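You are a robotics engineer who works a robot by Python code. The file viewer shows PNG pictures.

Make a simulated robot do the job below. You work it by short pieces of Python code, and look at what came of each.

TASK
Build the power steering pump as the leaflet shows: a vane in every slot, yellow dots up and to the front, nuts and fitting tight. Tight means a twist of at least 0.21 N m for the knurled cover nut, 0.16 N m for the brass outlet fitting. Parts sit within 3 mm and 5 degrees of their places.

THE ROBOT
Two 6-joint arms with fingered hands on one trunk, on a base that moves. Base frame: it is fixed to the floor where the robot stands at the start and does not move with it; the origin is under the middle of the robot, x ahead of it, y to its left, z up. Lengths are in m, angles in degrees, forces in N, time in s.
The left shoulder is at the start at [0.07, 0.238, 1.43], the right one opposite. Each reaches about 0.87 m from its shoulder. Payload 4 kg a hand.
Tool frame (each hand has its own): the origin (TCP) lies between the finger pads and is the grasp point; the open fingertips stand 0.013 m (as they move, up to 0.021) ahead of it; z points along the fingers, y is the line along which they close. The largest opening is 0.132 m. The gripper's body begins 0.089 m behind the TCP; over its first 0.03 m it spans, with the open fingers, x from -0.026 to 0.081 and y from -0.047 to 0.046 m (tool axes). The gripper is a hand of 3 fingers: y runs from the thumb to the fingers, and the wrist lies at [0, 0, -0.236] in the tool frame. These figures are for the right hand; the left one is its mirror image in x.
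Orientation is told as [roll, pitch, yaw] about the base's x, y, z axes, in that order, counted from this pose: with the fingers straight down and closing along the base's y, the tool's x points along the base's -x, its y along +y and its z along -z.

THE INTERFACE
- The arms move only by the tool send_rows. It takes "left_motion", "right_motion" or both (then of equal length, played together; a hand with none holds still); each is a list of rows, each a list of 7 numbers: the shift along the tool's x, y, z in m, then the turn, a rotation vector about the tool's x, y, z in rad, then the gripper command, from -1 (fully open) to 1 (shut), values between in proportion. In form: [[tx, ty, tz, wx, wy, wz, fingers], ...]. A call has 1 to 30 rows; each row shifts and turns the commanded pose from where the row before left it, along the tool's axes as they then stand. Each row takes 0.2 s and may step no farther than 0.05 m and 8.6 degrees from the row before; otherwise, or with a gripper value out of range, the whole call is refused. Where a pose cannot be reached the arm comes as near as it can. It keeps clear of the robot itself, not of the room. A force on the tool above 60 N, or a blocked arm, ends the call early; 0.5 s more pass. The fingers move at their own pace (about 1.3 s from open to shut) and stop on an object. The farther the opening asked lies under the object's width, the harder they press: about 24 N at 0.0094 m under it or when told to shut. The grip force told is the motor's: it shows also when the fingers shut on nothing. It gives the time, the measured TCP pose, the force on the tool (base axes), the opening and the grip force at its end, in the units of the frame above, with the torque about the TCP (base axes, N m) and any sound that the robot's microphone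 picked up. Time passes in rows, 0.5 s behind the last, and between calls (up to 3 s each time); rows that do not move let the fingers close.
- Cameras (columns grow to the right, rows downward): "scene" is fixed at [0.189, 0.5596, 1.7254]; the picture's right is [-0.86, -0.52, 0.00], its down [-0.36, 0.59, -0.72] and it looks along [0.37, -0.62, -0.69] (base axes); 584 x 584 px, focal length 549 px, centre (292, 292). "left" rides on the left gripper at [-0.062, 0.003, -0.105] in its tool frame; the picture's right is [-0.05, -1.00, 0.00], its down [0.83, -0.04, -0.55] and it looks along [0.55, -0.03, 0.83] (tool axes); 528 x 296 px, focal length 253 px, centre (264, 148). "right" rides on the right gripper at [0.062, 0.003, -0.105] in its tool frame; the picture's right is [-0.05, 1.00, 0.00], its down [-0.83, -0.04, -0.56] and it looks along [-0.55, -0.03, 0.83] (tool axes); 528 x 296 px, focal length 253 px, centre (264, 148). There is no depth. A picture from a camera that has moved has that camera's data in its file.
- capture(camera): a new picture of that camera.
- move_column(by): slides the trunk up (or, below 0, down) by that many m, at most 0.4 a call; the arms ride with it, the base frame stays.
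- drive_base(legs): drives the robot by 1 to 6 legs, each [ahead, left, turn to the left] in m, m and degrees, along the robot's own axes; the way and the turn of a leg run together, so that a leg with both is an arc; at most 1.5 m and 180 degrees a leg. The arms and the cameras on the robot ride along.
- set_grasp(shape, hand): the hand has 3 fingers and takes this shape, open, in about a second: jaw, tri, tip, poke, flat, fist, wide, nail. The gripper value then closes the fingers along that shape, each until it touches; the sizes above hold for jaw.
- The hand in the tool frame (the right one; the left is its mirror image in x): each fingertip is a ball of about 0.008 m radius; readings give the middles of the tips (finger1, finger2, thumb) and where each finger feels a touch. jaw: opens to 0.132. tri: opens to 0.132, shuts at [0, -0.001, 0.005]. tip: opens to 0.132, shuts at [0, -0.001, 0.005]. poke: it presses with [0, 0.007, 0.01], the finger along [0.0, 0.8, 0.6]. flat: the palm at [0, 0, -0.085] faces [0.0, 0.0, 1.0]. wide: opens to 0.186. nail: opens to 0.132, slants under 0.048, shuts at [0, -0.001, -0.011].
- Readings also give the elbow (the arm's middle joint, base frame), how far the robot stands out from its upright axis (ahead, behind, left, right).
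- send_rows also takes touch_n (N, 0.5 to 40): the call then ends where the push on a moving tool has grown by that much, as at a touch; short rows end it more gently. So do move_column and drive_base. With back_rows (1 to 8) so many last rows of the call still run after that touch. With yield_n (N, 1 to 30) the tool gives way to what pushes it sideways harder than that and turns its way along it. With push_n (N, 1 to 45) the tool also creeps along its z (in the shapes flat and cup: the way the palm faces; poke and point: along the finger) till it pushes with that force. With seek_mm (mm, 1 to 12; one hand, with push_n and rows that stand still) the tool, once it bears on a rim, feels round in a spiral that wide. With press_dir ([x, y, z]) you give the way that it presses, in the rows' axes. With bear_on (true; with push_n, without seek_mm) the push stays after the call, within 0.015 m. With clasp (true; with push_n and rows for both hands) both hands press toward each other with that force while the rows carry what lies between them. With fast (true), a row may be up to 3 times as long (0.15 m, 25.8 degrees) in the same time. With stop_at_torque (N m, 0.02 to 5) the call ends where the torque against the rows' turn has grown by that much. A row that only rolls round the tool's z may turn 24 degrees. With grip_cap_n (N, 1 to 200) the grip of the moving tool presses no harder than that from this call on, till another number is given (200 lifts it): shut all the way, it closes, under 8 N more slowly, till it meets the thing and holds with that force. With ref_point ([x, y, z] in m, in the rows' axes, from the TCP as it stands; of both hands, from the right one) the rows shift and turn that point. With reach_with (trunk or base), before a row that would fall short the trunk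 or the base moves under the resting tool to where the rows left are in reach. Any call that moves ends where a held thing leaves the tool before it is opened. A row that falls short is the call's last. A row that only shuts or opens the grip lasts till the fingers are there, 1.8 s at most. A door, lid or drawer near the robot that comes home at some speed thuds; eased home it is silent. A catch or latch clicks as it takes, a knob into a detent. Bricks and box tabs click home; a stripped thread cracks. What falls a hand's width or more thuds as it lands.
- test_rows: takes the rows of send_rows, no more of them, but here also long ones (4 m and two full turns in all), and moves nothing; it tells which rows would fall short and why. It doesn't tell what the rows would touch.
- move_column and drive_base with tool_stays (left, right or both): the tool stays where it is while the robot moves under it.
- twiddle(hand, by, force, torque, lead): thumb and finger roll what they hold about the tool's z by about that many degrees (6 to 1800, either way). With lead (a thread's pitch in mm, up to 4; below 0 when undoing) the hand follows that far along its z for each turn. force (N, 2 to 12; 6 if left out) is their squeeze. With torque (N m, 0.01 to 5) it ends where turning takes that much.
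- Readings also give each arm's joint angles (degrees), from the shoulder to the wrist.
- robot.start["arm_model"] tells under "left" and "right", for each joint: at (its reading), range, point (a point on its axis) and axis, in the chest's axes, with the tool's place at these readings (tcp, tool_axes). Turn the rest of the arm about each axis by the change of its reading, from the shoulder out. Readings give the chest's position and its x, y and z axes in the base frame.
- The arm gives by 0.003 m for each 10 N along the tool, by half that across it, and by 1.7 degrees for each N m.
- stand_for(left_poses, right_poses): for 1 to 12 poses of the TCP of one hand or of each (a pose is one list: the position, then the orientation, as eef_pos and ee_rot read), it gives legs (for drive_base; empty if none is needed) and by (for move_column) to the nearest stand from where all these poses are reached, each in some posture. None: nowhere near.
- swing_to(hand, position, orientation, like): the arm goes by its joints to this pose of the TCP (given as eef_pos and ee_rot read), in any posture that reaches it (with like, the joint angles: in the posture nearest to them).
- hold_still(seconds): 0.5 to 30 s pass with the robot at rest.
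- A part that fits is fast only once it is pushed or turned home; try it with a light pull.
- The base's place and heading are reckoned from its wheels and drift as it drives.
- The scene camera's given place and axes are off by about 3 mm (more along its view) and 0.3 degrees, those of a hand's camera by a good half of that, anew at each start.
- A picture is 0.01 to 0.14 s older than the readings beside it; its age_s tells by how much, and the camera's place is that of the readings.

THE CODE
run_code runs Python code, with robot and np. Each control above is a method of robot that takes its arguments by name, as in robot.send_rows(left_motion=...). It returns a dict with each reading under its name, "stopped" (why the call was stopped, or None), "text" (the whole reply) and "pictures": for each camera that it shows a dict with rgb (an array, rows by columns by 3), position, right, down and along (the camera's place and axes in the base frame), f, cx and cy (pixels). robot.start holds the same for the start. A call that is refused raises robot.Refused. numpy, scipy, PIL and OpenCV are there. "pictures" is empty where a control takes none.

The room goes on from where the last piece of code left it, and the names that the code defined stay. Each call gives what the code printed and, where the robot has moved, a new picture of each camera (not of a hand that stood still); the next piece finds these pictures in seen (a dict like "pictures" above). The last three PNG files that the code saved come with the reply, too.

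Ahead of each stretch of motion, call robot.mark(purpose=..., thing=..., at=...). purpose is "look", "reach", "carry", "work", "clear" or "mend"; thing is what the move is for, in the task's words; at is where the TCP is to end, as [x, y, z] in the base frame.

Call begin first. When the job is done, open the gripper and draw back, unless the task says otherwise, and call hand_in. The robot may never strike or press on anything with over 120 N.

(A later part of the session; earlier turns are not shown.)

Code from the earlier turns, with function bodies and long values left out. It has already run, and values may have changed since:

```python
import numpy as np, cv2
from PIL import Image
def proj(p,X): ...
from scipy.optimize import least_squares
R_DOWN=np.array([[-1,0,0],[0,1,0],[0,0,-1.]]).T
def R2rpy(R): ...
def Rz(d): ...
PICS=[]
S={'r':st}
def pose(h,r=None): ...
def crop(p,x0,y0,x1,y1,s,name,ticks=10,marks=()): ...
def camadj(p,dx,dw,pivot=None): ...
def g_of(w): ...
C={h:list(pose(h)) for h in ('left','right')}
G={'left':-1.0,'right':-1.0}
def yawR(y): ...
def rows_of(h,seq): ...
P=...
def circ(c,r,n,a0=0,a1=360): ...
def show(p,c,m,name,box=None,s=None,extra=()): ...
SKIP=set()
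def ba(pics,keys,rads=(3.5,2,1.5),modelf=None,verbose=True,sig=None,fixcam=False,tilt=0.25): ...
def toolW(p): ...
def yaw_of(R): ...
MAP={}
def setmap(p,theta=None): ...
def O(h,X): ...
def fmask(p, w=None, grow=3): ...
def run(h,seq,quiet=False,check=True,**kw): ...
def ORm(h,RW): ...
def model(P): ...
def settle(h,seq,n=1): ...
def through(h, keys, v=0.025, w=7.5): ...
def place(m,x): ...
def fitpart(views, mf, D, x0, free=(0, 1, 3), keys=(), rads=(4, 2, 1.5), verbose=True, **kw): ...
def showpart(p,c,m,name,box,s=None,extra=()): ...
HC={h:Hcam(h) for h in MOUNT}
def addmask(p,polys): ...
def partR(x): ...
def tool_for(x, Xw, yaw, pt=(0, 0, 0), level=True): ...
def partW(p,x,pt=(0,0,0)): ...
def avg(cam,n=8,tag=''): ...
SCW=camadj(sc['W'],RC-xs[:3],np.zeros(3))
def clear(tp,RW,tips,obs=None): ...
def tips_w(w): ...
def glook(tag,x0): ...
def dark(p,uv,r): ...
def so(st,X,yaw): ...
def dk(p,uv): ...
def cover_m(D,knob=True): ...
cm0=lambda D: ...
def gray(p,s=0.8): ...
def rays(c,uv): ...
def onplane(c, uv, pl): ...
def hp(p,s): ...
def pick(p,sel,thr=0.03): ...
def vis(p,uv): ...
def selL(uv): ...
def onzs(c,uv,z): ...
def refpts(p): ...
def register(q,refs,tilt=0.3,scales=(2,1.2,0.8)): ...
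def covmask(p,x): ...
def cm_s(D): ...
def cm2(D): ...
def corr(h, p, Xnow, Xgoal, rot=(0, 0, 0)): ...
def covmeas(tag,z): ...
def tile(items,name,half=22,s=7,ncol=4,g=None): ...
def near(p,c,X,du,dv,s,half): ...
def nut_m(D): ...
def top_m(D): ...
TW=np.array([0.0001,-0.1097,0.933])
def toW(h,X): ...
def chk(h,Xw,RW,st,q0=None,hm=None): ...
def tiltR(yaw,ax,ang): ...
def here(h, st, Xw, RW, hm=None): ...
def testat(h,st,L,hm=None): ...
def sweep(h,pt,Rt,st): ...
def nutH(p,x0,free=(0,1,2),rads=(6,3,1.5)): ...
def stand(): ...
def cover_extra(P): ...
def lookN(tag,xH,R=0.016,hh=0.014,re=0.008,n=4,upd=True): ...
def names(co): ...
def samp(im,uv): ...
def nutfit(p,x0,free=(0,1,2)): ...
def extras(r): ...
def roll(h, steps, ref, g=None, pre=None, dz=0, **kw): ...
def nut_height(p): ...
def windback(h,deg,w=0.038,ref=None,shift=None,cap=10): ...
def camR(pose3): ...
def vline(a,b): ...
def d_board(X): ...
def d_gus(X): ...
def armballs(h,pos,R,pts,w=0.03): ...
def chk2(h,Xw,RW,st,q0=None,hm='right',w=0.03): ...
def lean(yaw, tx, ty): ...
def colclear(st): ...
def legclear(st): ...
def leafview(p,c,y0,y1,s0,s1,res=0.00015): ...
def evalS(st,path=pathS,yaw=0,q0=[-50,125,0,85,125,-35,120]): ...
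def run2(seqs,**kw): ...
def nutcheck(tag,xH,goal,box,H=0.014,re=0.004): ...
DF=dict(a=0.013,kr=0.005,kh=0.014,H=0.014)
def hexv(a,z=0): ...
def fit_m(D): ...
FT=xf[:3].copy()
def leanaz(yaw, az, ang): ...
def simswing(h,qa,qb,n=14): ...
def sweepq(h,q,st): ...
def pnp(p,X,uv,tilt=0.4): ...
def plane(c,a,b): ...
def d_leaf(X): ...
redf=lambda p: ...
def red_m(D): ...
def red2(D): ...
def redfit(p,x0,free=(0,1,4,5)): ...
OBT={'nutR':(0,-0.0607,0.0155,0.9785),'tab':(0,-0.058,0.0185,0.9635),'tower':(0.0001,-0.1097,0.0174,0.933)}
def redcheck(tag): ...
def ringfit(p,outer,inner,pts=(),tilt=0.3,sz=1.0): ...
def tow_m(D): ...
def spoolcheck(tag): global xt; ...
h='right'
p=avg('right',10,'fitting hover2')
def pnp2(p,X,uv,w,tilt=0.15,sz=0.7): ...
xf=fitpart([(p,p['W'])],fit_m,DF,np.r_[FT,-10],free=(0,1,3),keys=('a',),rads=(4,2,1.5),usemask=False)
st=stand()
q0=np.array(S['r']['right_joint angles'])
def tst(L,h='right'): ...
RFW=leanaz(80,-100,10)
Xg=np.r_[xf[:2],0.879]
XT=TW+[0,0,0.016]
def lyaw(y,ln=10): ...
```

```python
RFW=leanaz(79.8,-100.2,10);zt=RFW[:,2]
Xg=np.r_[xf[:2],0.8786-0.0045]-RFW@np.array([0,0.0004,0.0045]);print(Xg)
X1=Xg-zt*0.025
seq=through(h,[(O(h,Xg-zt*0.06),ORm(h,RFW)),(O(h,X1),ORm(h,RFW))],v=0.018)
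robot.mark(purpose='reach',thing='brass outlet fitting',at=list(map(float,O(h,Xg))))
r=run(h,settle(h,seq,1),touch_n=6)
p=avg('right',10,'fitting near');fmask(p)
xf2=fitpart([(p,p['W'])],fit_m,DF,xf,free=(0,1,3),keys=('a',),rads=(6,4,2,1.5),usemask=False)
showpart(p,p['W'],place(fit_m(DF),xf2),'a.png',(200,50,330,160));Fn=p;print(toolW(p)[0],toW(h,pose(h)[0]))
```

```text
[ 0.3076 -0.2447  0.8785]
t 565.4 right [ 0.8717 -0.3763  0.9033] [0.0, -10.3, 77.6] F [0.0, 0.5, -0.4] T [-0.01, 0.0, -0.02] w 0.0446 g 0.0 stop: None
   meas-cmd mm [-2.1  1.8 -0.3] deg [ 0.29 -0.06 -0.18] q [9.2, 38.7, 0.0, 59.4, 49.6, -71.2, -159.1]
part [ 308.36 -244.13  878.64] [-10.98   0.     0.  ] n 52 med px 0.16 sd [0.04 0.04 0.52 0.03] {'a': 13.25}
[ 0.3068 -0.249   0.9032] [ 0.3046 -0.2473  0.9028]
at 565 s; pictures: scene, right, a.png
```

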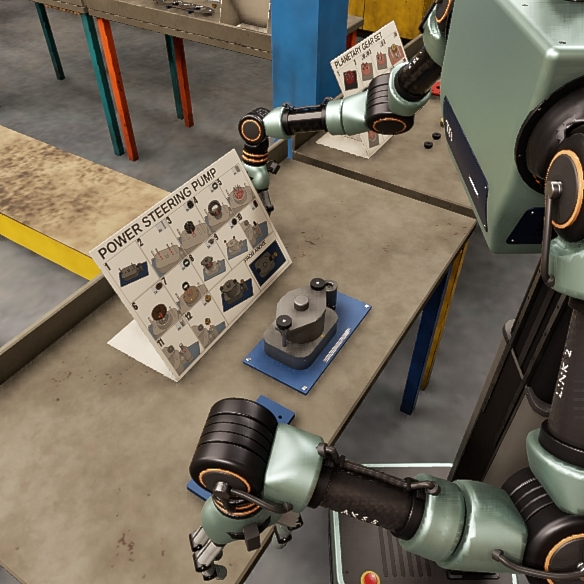

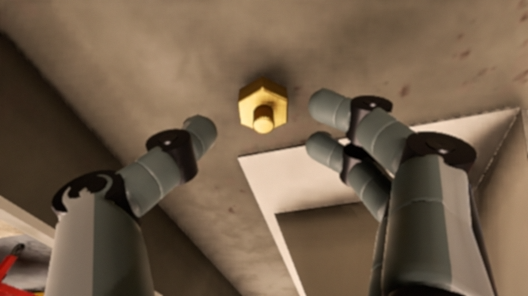

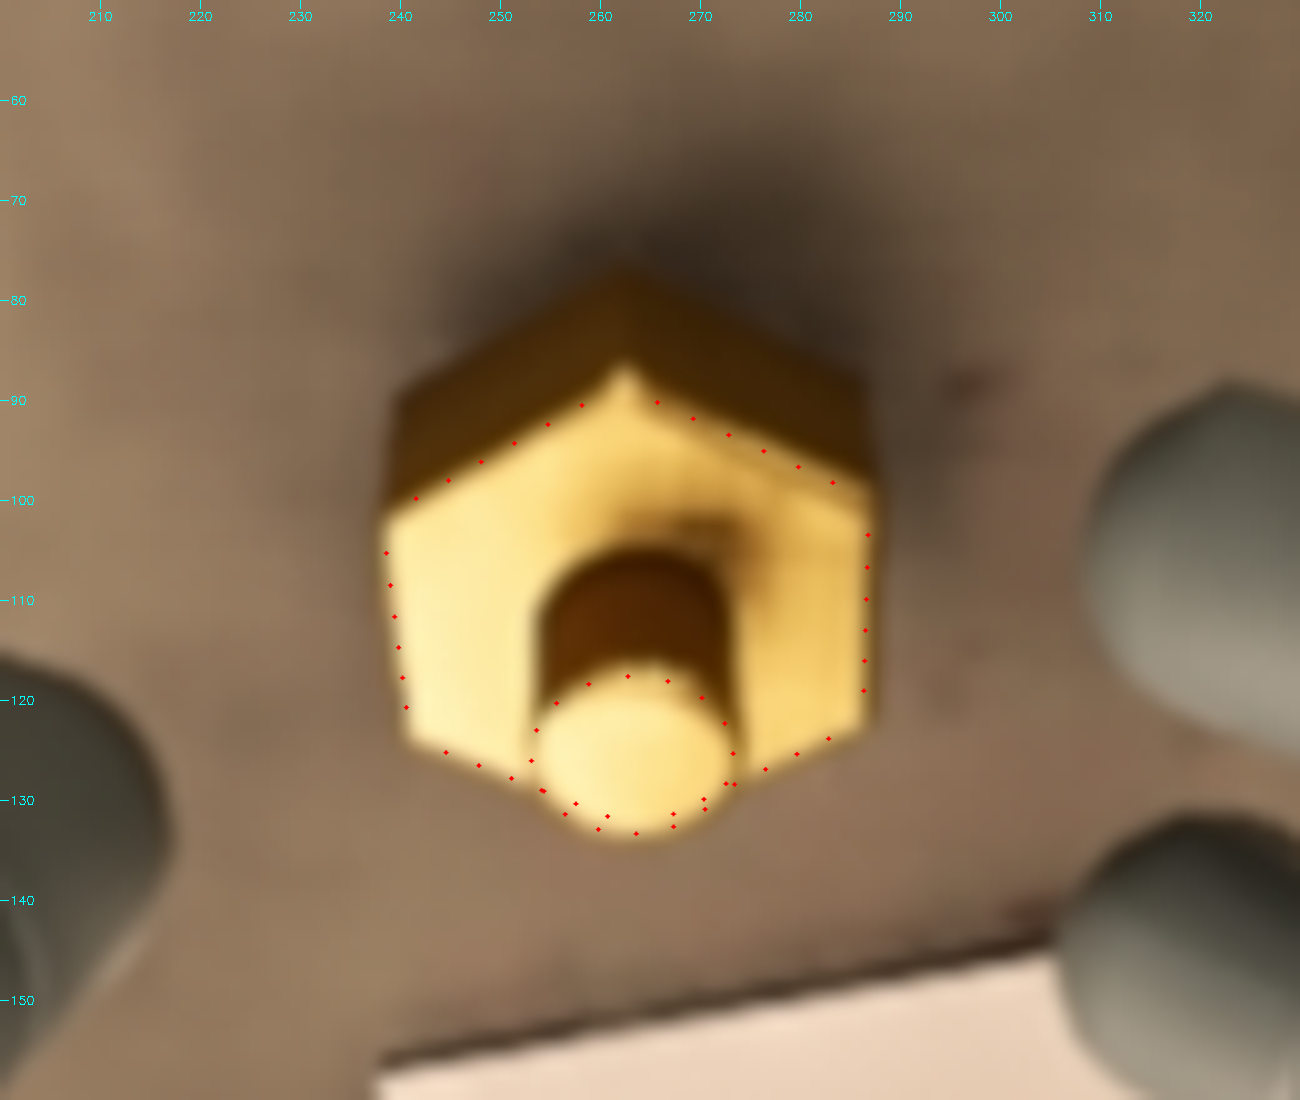

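```python
RFW=leanaz(79.2,-100.8,10)
Xg=np.r_[xf2[:2],0.8786-0.0045]-RFW@np.array([0,0.0004,0.0045]);print(Xg)
seq=through(h,[(O(h,Xg),ORm(h,RFW))],v=0.007);seq=[(a,b,g_of(0.036)) for a,b,c_ in seq]
robot.mark(purpose='reach',thing='brass outlet fitting',at=list(map(float,O(h,Xg))))
r=run(h,settle(h,seq,1),touch_n=4)
p=avg('right',10,'at fitting');fmask(p)
xf3=fitpart([(p,p['W'])],fit_m,DF,xf2,free=(0,1,3),keys=('a',),rads=(6,4,2,1.5),usemask=False)
showpart(p,p['W'],place(fit_m(DF),xf3),'a.png',(195,70,335,185));Fa=p;tp,tR=toolW(p);print(tp,toW(h,pose(h)[0]))
print('grip centre in tool',(tR.T@(np.r_[xf3[:2],0.8786-0.0045]-tp)*1000).round(2))
```

```text
[ 0.3086 -0.245   0.8785]
t 567.1 right [ 0.8751 -0.3734  0.8804] [0.1, -10.3, 77.1] F [0.2, 0.1, 0.7] T [-0.01, 0.0, 0.02] w 0.0365 g 0.1 stop: None
   meas-cmd mm [-0.7  0.7  1.4] deg [ 0.31  0.03 -0.06] q [12.9, 35.6, 0.0, 51.6, 47.2, -68.0, -162.6]
part [ 307.59 -243.58  878.64] [-11.22   0.     0.  ] n 47 med px 0.13 sd [0.03 0.04 0.46 0.03] {'a': 13.28}
[ 0.3086 -0.245   0.8785] [ 0.3079 -0.2443  0.8799]
grip centre in tool [-0.36  1.26  4.57]
at 567 s; pictures: scene, right, a.png
```

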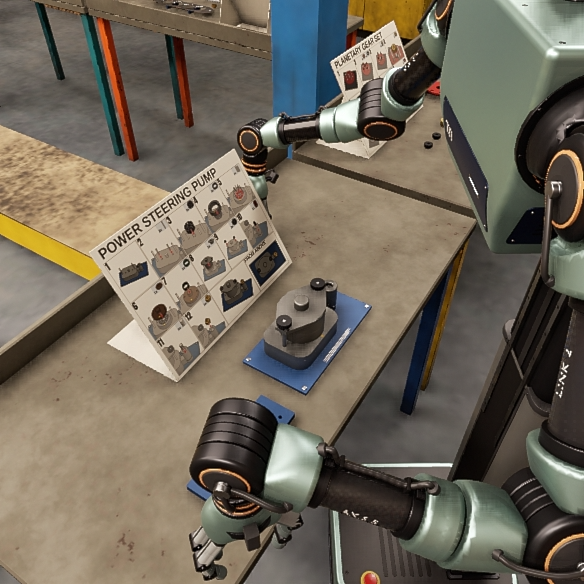

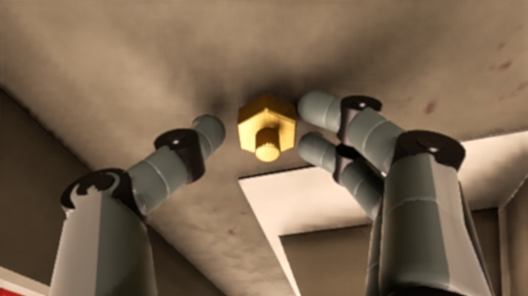

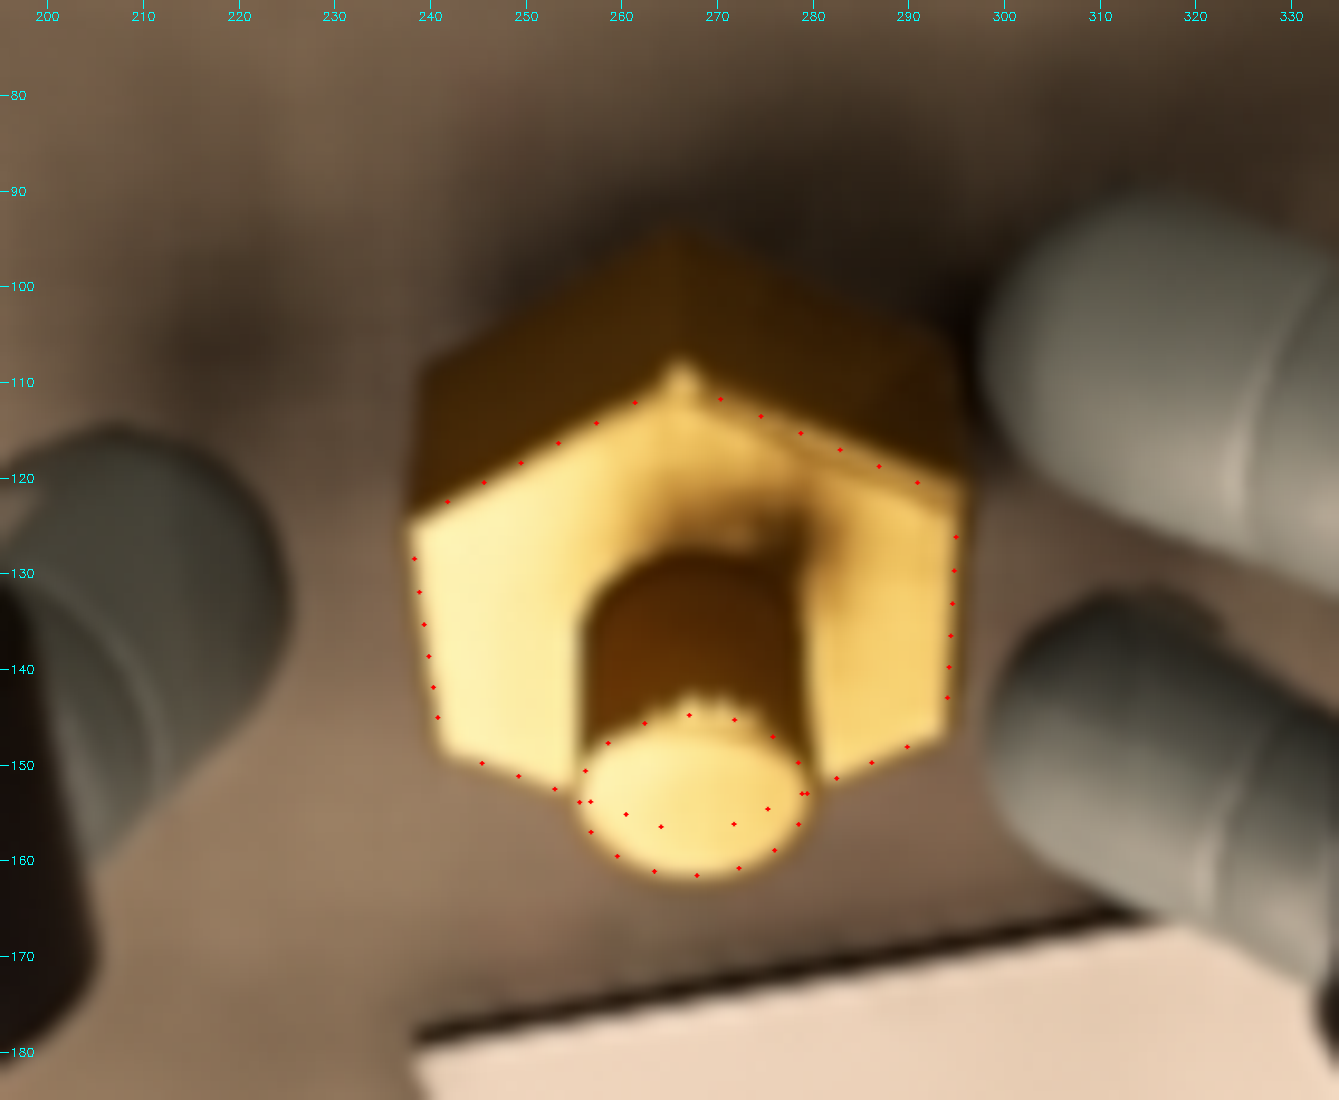

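```python
R0=C[h][1];pt=C[h][0]+R0@np.array([-0.0002,0.0006,0.0003])
robot.mark(purpose='reach',thing='brass outlet fitting',at=list(map(float,pt)))
r=run(h,[(pt,R0,g_of(0.032)),(pt,R0,1.0),(pt,R0,1.0)],grip_cap_n=8)
print(r['right_fingertips'],r.get('right_touch'))
p=avg('right',10,'fitting gripped');fmask(p)
xf4=fitpart([(p,p['W'])],fit_m,DF,xf3,free=(0,1,3),rads=(4,2,1.5),usemask=False)
showpart(p,p['W'],place(fit_m(DF),xf4),'a.png',(195,70,335,185));Fg=p;tp,tR=toolW(p);print(tp,toW(h,pose(h)[0]))
print('grip centre in tool',(tR.T@(np.r_[xf4[:2],0.8786-0.0045]-tp)*1000).round(2))
```

```text
t 568.9 right [ 0.8743 -0.3733  0.8795] [0.1, -10.3, 77.1] F [0.2, -0.4, 1.3] T [0.01, -0.01, -0.03] w 0.023 g 8.5 stop: None
   meas-cmd mm [-0.9  0.4  0.8] deg [ 0.31  0.03 -0.06] q [12.6, 35.8, 0.0, 52.1, 47.3, -68.2, -162.3]
[[0.012, 0.0201, 0.0058], [-0.012, 0.0198, 0.0049], [0.0006, -0.0187, 0.004]] [[0.0067, 0.0152, 0.006], [-0.0076, 0.0149, 0.0036], [0.0011, -0.0123, 0.0038]]
part [ 306.64 -243.64  878.64] [-11.28   0.     0.  ] n 48 med px 0.34 sd [0.04 0.05 0.58] {}
[ 0.3081 -0.2446  0.8783] [ 0.3071 -0.2442  0.879 ]
grip centre in tool [0.06 1.58 4.23]
at 569 s; pictures: scene, right, a.png
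```

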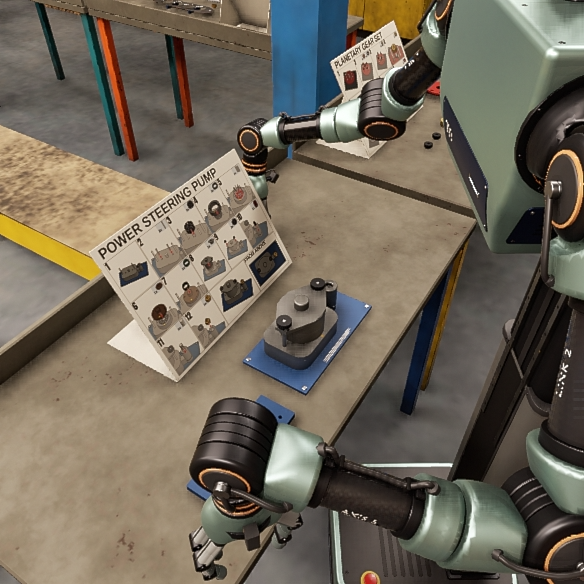

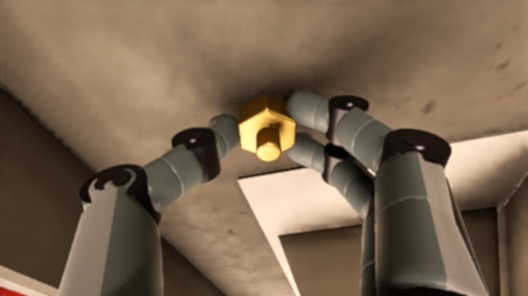

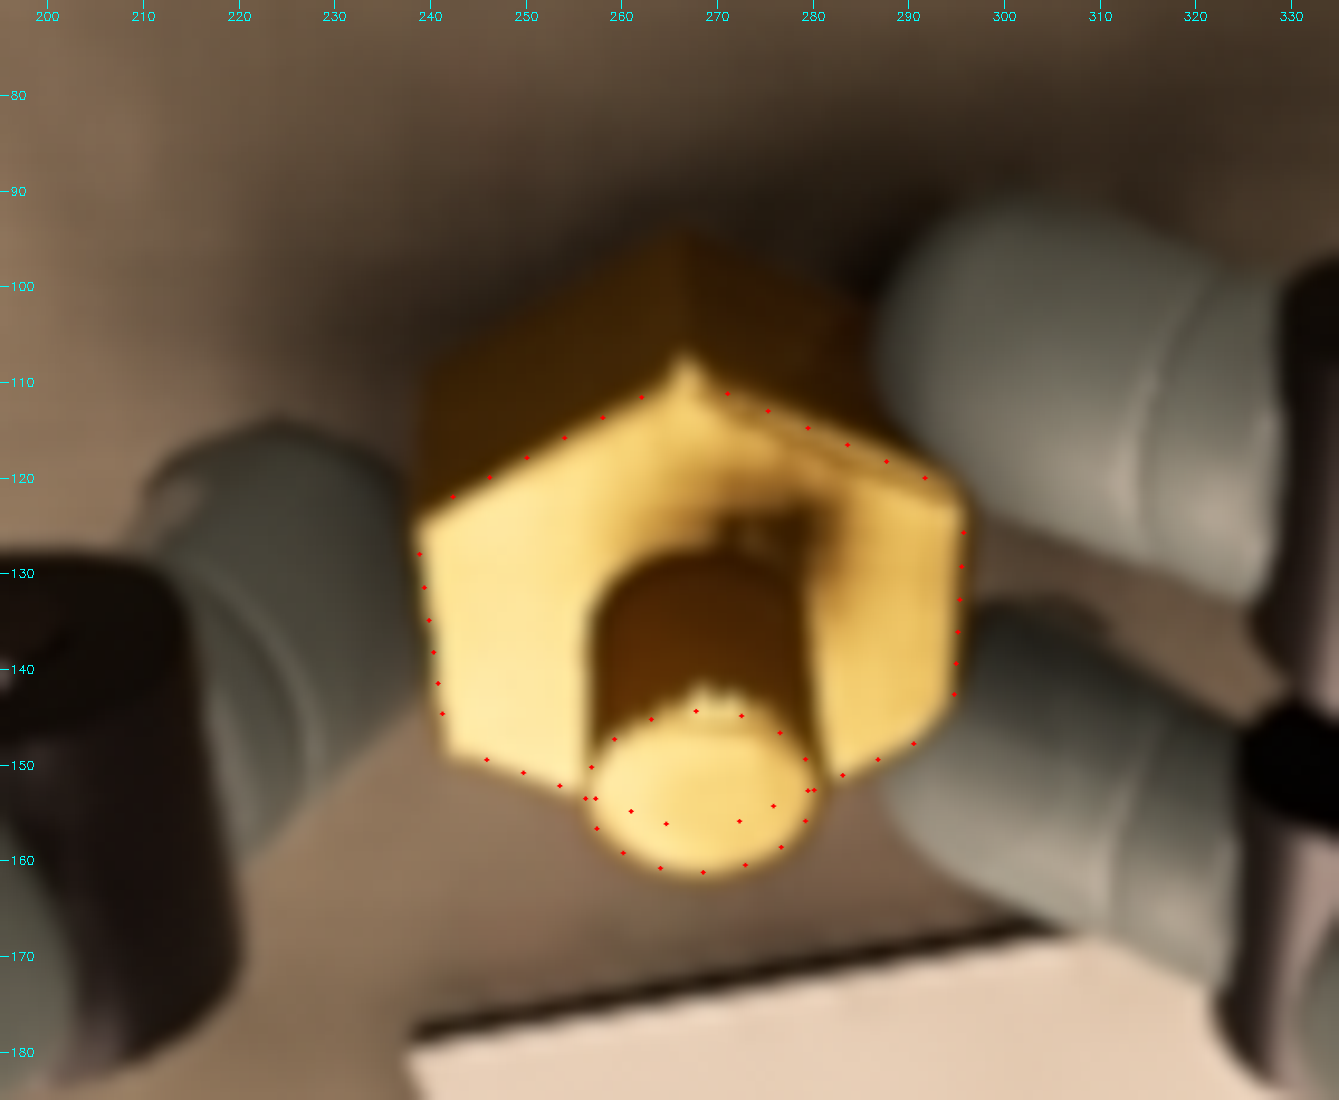

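```python
def toH(p,xW):
    tp,tR=toolW(p);RHw=tR@R_DOWN;Rp=RHw.T@partR(xW);zc=Rp[:,2]
    # partR = Rxy(tilt) @ Rz(yaw)
    s=least_squares(lambda a:(partR(np.r_[0,0,0,a])-Rp).ravel(),[yaw_of(Rp@R_DOWN),0,0])
    return np.r_[RHw.T@(xW[:3]-tp),s.x]
xfH=toH(Fg,xf4);print(xfH);HF=0.0186
YS=117
def fit_pose(X,yawtool,x=None):
    x=xfH if x is None else x
    return tool_for(x,X,yawtool+x[3],pt=(0,0,-HF))
tpT,RT=fit_pose(TW+[0,0,0.010],YS);print(tpT,R2rpy(RT))
t0=toW(h,C[h][0])
KW=[(t0+[-0.001,-0.004,0.02],fit_pose(TW,79.2)[1]),(np.array([0.235,-0.285,0.935]),fit_pose(TW,85)[1]),(np.array([0.14,-0.26,0.955]),fit_pose(TW,97)[1]),(np.array([0.05,-0.185,0.978]),fit_pose(TW,110)[1]),(tpT+[0.003,-0.012,0.016],RT),(tpT,RT)]
seqF=through(h,[(O(h,X),ORm(h,R)) for X,R in KW],v=0.022,w=5)
q=np.array(S['r']['right_joint angles']);M=Rz(-MAP[h][0])
for s in seqF:
    X=toW(h,s[0]);q,e,mg,dl,db,dg=chk2(h,X,M@s[1],st,q0=q,w=0.024);cl=clear(X,M@s[1],tips_w(0.024),OBT)
    print(np.round(X,3),q.round(0),'leaf',round(dl),'board',round(db),[float(v) for v in cl.values()])
print(robot.test_rows(right_motion=rows_of(h,seqF))['text'])
```

```text
[  0.0007   0.0016   0.0002 -90.4115  -0.0984  10.3   ]
[ 0.0018 -0.1096  0.9612] [  0.1    -10.3    116.9821]
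[ 0.308 -0.246  0.889] [  13.   36.    0.   53.   48.  -69. -162.] leaf 30 board 62 [289.9, 288.4, 264.0]
[ 0.302 -0.254  0.908] [   9.   39.    0.   59.   51.  -71. -160.] leaf 40 board 71 [290.1, 288.7, 263.9]
[ 0.287 -0.265  0.918] [   3.   43.    0.   66.   54.  -71. -158.] leaf 48 board 89 [284.7, 283.4, 257.2]
[ 0.269 -0.275  0.925] [  -3.   46.    0.   71.   58.  -70. -157.] leaf 52 board 108 [277.8, 276.9, 248.8]
[ 0.249 -0.282  0.931] [  -9.   50.    0.   77.   62.  -68. -155.] leaf 58 board 128 [269.6, 269.1, 239.2]
[ 0.229 -0.285  0.937] [ -15.   53.    0.   83.   65.  -66. -153.] leaf 63 board 149 [258.7, 258.7, 226.7]
[ 0.208 -0.283  0.942] [ -20.   56.    0.   88.   66.  -63. -151.] leaf 61 board 170 [245.3, 245.5, 211.1]
[ 0.187 -0.277  0.946] [ -25.   59.    0.   93.   67.  -61. -150.] leaf 61 board 190 [230.7, 230.6, 194.3]
[ 0.167 -0.271  0.95 ] [ -30.   61.    0.   98.   67.  -59. -148.] leaf 61 board 210 [215.5, 215.1, 177.5]
[ 0.147 -0.263  0.953] [ -33.   63.    0.  102.   66.  -57. -146.] leaf 57 board 230 [200.1, 199.6, 161.2]
[ 0.128 -0.254  0.958] [ -37.   65.    0.  106.   65.  -55. -144.] leaf 56 board 250 [184.6, 184.4, 145.7]
[ 0.11  -0.243  0.964] [ -39.   65.    0.  110.   63.  -55. -142.] leaf 59 board 268 [168.3, 168.6, 129.4]
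[ 0.094 -0.229  0.969] [ -39.   64.    0.  114.   60.  -57. -141.] leaf 67 board 286 [151.7, 151.8, 111.9]
[ 0.078 -0.215  0.973] [ -39.   62.    0.  117.   57.  -60. -140.] leaf 78 board 302 [134.1, 133.8, 94.7]
[ 0.064 -0.2    0.977] [ -38.   57.    0.  120.   53.  -65. -142.] leaf 92 board 317 [115.6, 115.6, 78.2]
[ 0.049 -0.184  0.978] [ -36.   51.    0.  123.   49.  -71. -144.] leaf 106 board 332 [97.4, 97.7, 62.3]
[ 0.035 -0.167  0.978] [ -34.   44.    0.  124.   44.  -77. -148.] leaf 118 board 346 [79.7, 80.1, 48.3]
[ 0.021 -0.15   0.978] [ -33.   36.    0.  126.   39.  -83. -152.] leaf 130 board 359 [62.8, 63.5, 38.5]
[ 0.01  -0.132  0.978] [ -31.   28.    0.  127.   33.  -88. -157.] leaf 141 board 371 [44.4, 44.8, 34.3]
[ 0.003 -0.115  0.971] [ -29.   20.    0.  126.   27.  -92. -162.] leaf 143 board 376 [25.2, 24.8, 23.8]
[ 0.002 -0.11   0.961] [ -29.   17.    0.  124.   25.  -91. -164.] leaf 140 board 375 [20.1, 19.6, 13.6]
every row is in reach
right fingertips at the last pose, as now bent (base frame): [[0.56, -0.245, 0.955], [0.55, -0.224, 0.96], [0.591, -0.218, 0.958]]
at 569 s; pictures: scene
```

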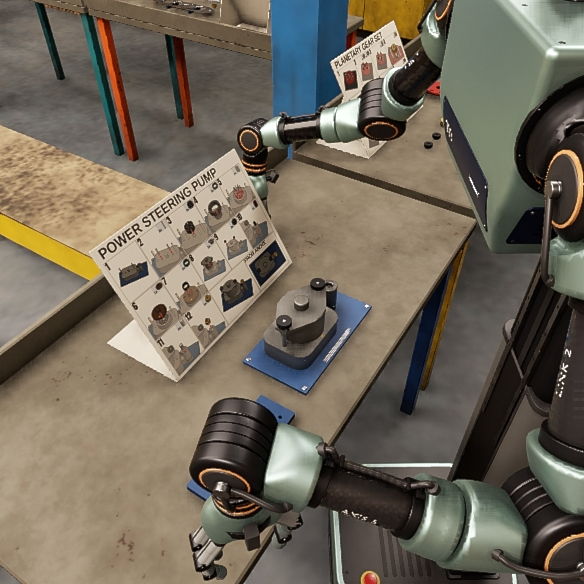

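```python
KW1=KW[:4]+[(np.array([0.02,-0.148,0.976]),fit_pose(TW,115)[1])]
seq=through(h,[(O(h,X),ORm(h,R)) for X,R in KW1],v=0.022,w=5)
robot.mark(purpose='carry',thing='brass outlet fitting',at=list(map(float,O(h,tpT-[0,0,0.012]))))
r=run(h,seq,touch_n=None) if False else run(h,seq)
print(r['right_fingertips'],r.get('right_touch'))
p=avg('right',10,'fitting carried');fmask(p);Fc=p
x=fitpart([(p,HC[h])],fit_m,DF,xfH,free=(0,1,3,4,5),rads=(3,2,1.5),usemask=False)
showpart(p,HC[h],place(fit_m(DF),x),'b.png',(195,70,335,185))
show(p,p['W'],model(P),'a.png')
```

```text
t 573.7 right [ 0.591  -0.2657  0.9763] [-0.1, -10.3, 113.1] F [-0.4, 0.4, -0.5] T [0.01, -0.01, 0.0] w 0.0229 g 8.4 stop: None
   meas-cmd mm [ 0.3  1.3 -0.2] deg [ 0.08 -0.18  0.1 ] q [-32.6, 34.3, 0.0, 126.1, 37.5, -83.8, -153.6]
[[0.012, 0.0201, 0.0058], [-0.012, 0.0198, 0.0049], [0.0006, -0.0187, 0.004]] [[0.0081, 0.0148, 0.0054], [-0.0075, 0.016, 0.0043], [0.0, -0.0124, 0.0041]]
part [0.28 1.54 0.23] [-90.34  -2.67   7.66] n 45 med px 0.24 sd [0.04 0.04 0.5  0.28 0.25] {}
at 574 s; pictures: scene, right, b.png, a.png
```

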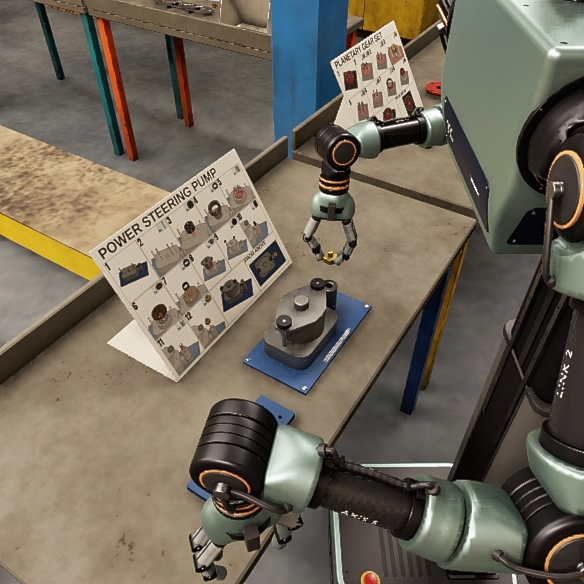

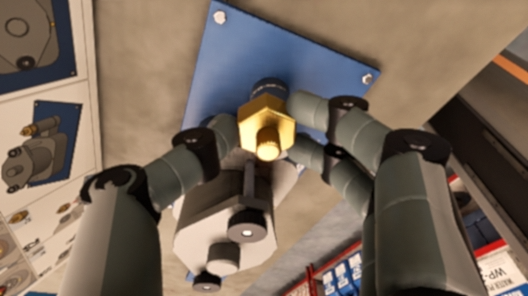

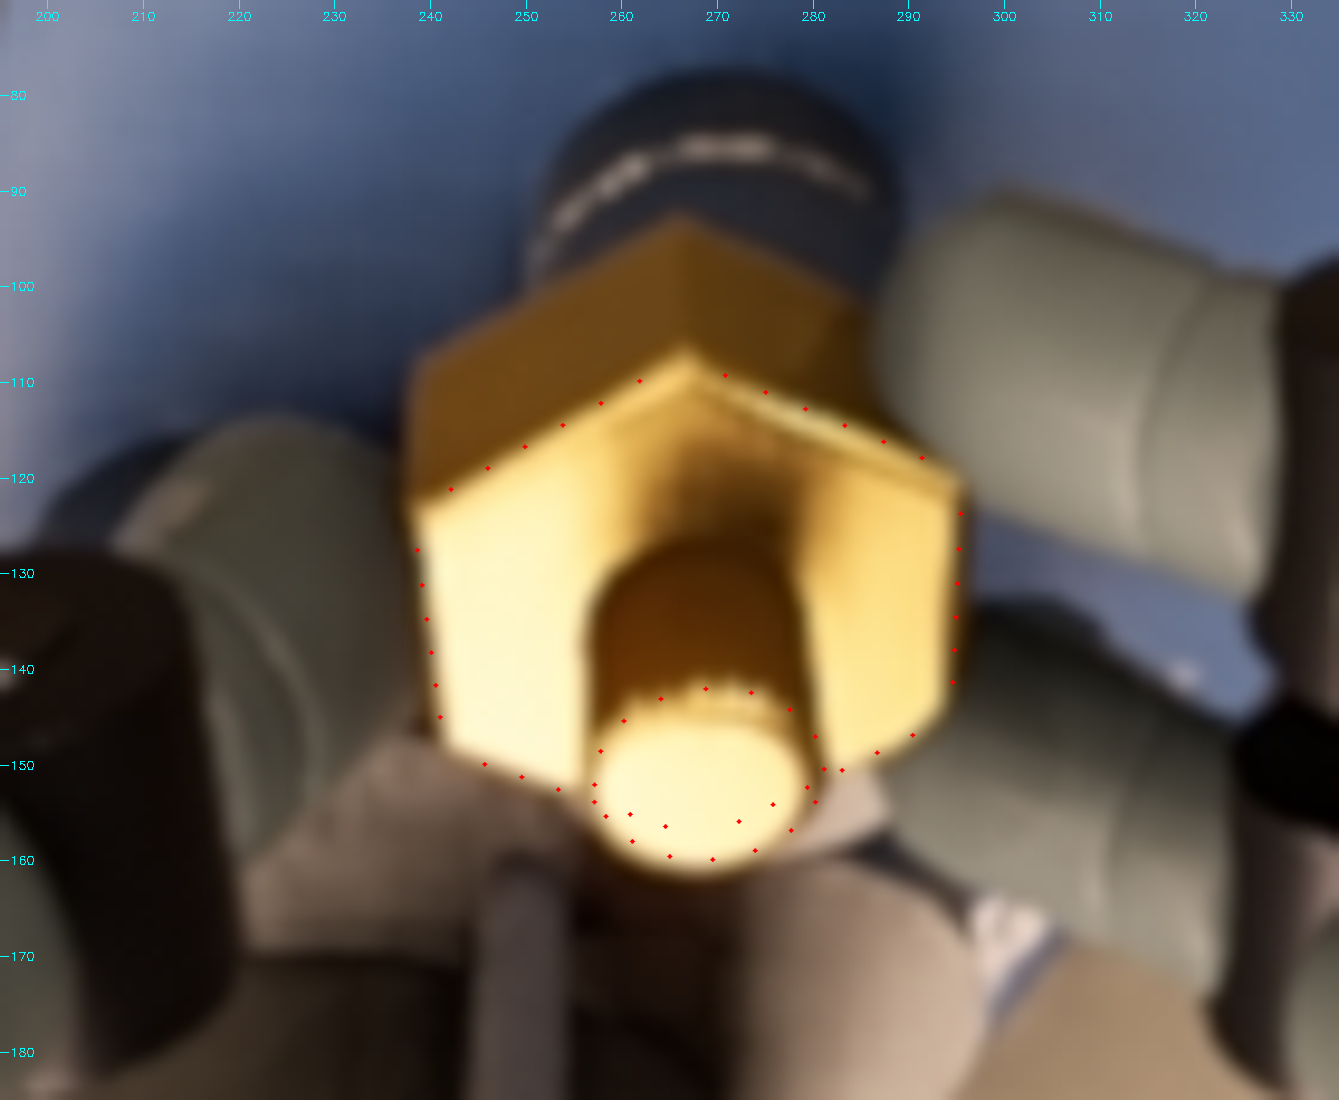

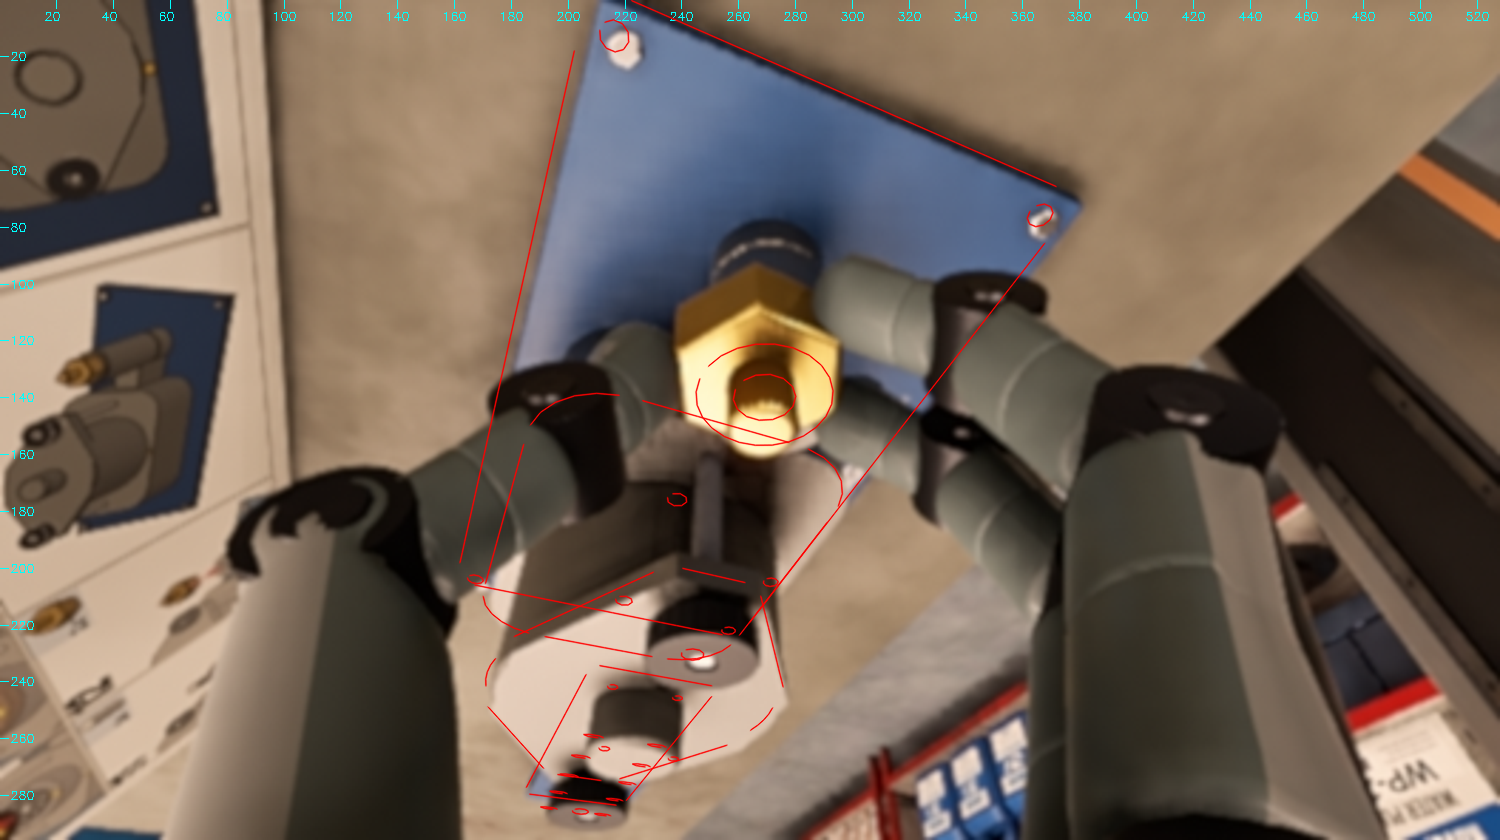

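```python
SCR=[(P['px1']-P['scin'],P['py0']+P['scin'],P['scz']),(P['px0']+P['scin'],P['py0']+P['scin'],P['scz'])]
STT=[(0,-0.0607,0.9789),(0,0.0631,0.9789)]
pnp2(p,SCR+STT,[(220,17.5),(367,78),(247,232.5),(207,287)],[1,1,1,0.5],tilt=0.2,sz=0.8);print(toolW(p)[0]*1000,R2rpy(toolW(p)[1]))
Wp=p['W']
p['mask0']=p['mask'].copy();addmask(p,[np.array([(234,105),(266,88),(300,105),(300,150),(268,168),(236,152)],float)]);p['skip']=set(SKIP);print(SKIP);p.pop('W0',None)
ba([p],[],rads=(2,1.5));print(toolW(p)[0]*1000,R2rpy(toolW(p)[1]))
show(p,p['W'],model(P),'a.png',box=(150,0,400,296))
d=np.abs(Fg['rgb'].astype(float)-p['rgb']).astype(np.uint8)
Image.fromarray(np.hstack([crop(Fg,228,85,308,170,9,None),crop(p,228,85,308,170,9,None)])).save('b.png')
```

```text
pnp d [ 2.9 -2.   0.3] rot [-0.05  0.05 -0.14] res [[-0.6, -0.2], [0.4, 0.7], [0.2, -0.2], [0.3, -0.4]]
[  23.0373 -149.991   976.2192] [ -0.0336 -10.2745 114.9674]
{'vaneF2', 'dowelF', 'vaneN4', 'holeL', 'vaneN1', 'holeR', 'vaneF1', 'vaneN3', 'vaneF3', 'dowelN', 'vaneF4', 'vaneN2', 'vaneF0', 'vaneN0'}
fitting carried n 96 med px 0.25 pos [  56.03 -222.45 1066.15] d [ 2.1  1.1 -2.3] rot [-0.04  0.39  0.45] sd [0.34 0.21 0.24]
[  23.9345 -149.1825  974.0642] [  0.3457 -10.4091 115.3491]
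at 574 s; pictures: a.png, b.png
```

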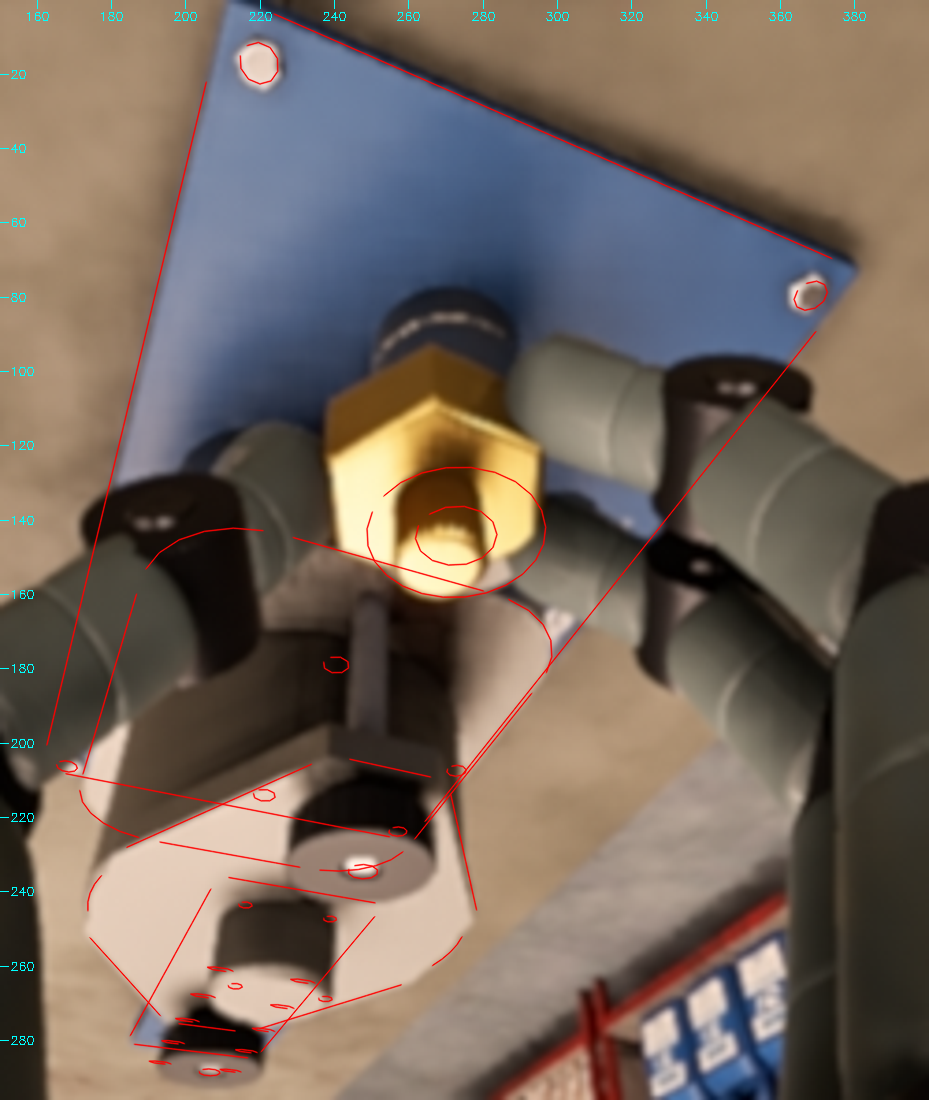

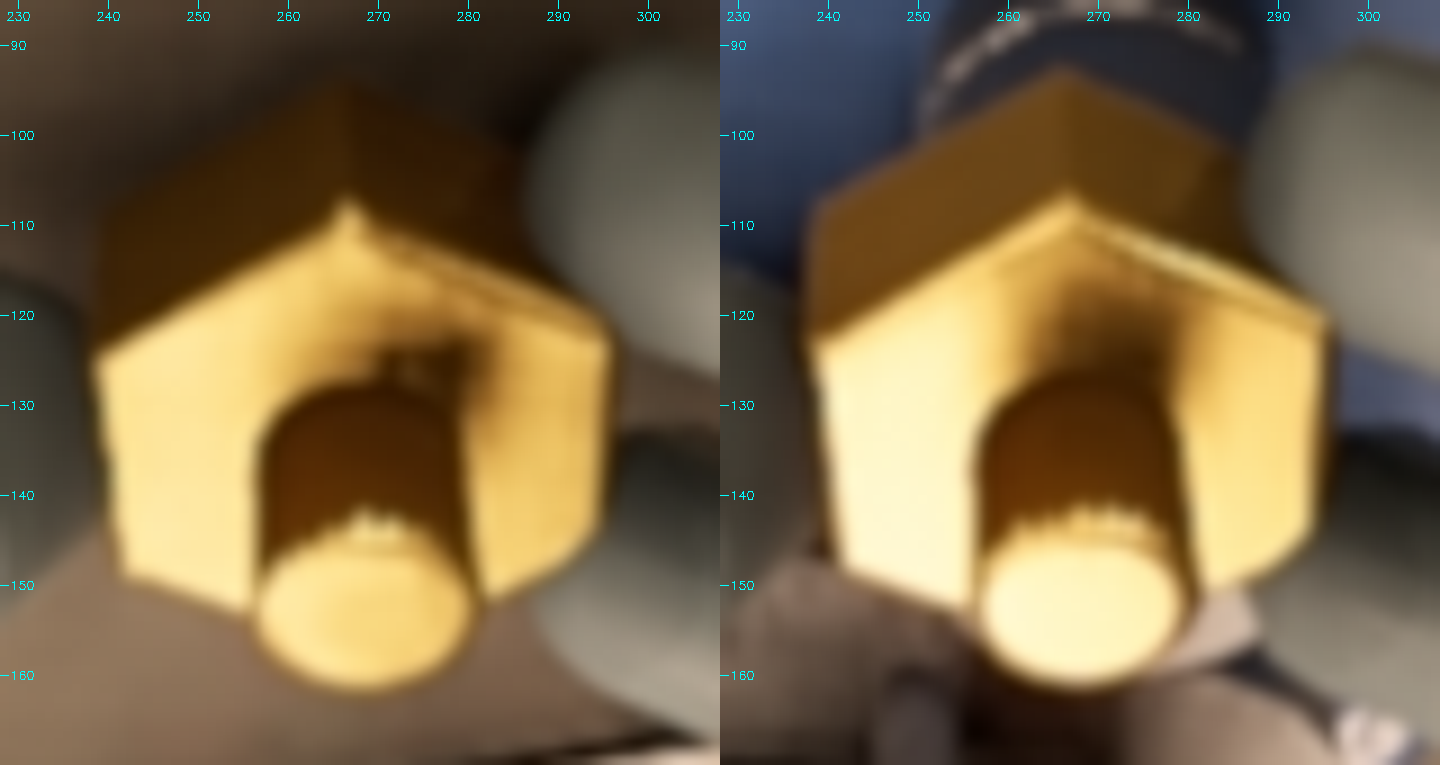

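```python
p['W']=camadj(Wp,np.array([0.0004,0.0004,-0.0005]),np.radians([0,0,0.15]));setmap(p)
tpT,RT=fit_pose(TW+[0,0,0.007],YS)
seq=through(h,[(O(h,tpT+[0.003,-0.010,0.012]),ORm(h,RT)),(O(h,tpT),ORm(h,RT))],v=0.009)
robot.mark(purpose='carry',thing='brass outlet fitting',at=list(map(float,O(h,tpT))))
r=run(h,settle(h,seq,2),touch_n=3)
FM=np.array([(234,105),(266,89),(300,105),(300,150),(268,168),(236,152)],float)
def fitcheck(tag,x=None,loc=True):
    x=xfH if x is None else x
    p=avg('right',10,tag);fmask(p);p['mask0']=p['mask'].copy();addmask(p,[FM]);p['skip']=set(SKIP)
    print('arm',(toolW(p)[0]*1000).round(1),R2rpy(toolW(p)[1]).round(2))
    if loc: ba([p],[],rads=(3,2,1.5),tilt=0.15);print('ba ',(toolW(p)[0]*1000).round(1),R2rpy(toolW(p)[1]).round(2))
    Xb,e=partW(p,x,(0,0,-HF));print('stub - tower',((Xb-TW)*1000).round(2),e.round(2));c=p['W']
    show(p,c,model(P),'a.png',box=(130,0,420,296))
    crop(p,215,50,320,170,10,'b.png',marks=[proj(c,circ(TW-[0,0,0.0005],0.0181,40,0,359)[0]),proj(c,circ(TW-[0,0,0.0013],0.0085,40,0,359)[0])])
    Sx=avg('scene',12,tag);Xt=partW(p,x)[0]
    crop(Sx,305,255,355,305,20,'c.png',marks=[proj(SCW,circ(Xt+[0,0,0.012],0.0053,30,0,359)[0]),proj(SCW,circ(Xb,0.008,30,0,359)[0]),proj(SCW,circ(TW,0.0178,30,0,359)[0])])
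    return p,Xb
p,Xb=fitcheck('fitting over tower')
```

```text
tool in W [  23.24 -149.67  975.72] [ -0.03 -10.27 115.12] map -2.15 [ 573.14 -116.6     0.73]
t 576.4 right [ 0.5704 -0.2235  0.9593] [0.0, -10.4, 115.1] F [-1.1, 0.4, -0.6] T [-0.01, 0.02, -0.01] w 0.0229 g 7.9 stop: None
   meas-cmd mm [-0.4  2.7  0.3] deg [ 0.13 -0.05  0.25] q [-29.2, 15.3, 0.0, 124.3, 23.5, -91.6, -165.3]
arm [   1.8 -109.6  958.2] [  0.   -10.4  117.25]
fitting over tower n 68 med px 0.26 pos [  33.81 -182.66 1050.59] d [-2.  -0.6  0.3] rot [-0.24 -0.33 -0.02] sd [0.17 0.2  0.18]
ba  [   0.4 -110.6  958. ] [ -0.19 -10.04 117.27]
stub - tower [-1.29 -1.04  6.77] [-0.26 -0.28 26.83]
at 576 s; pictures: scene, right, a.png, b.png, c.png
```

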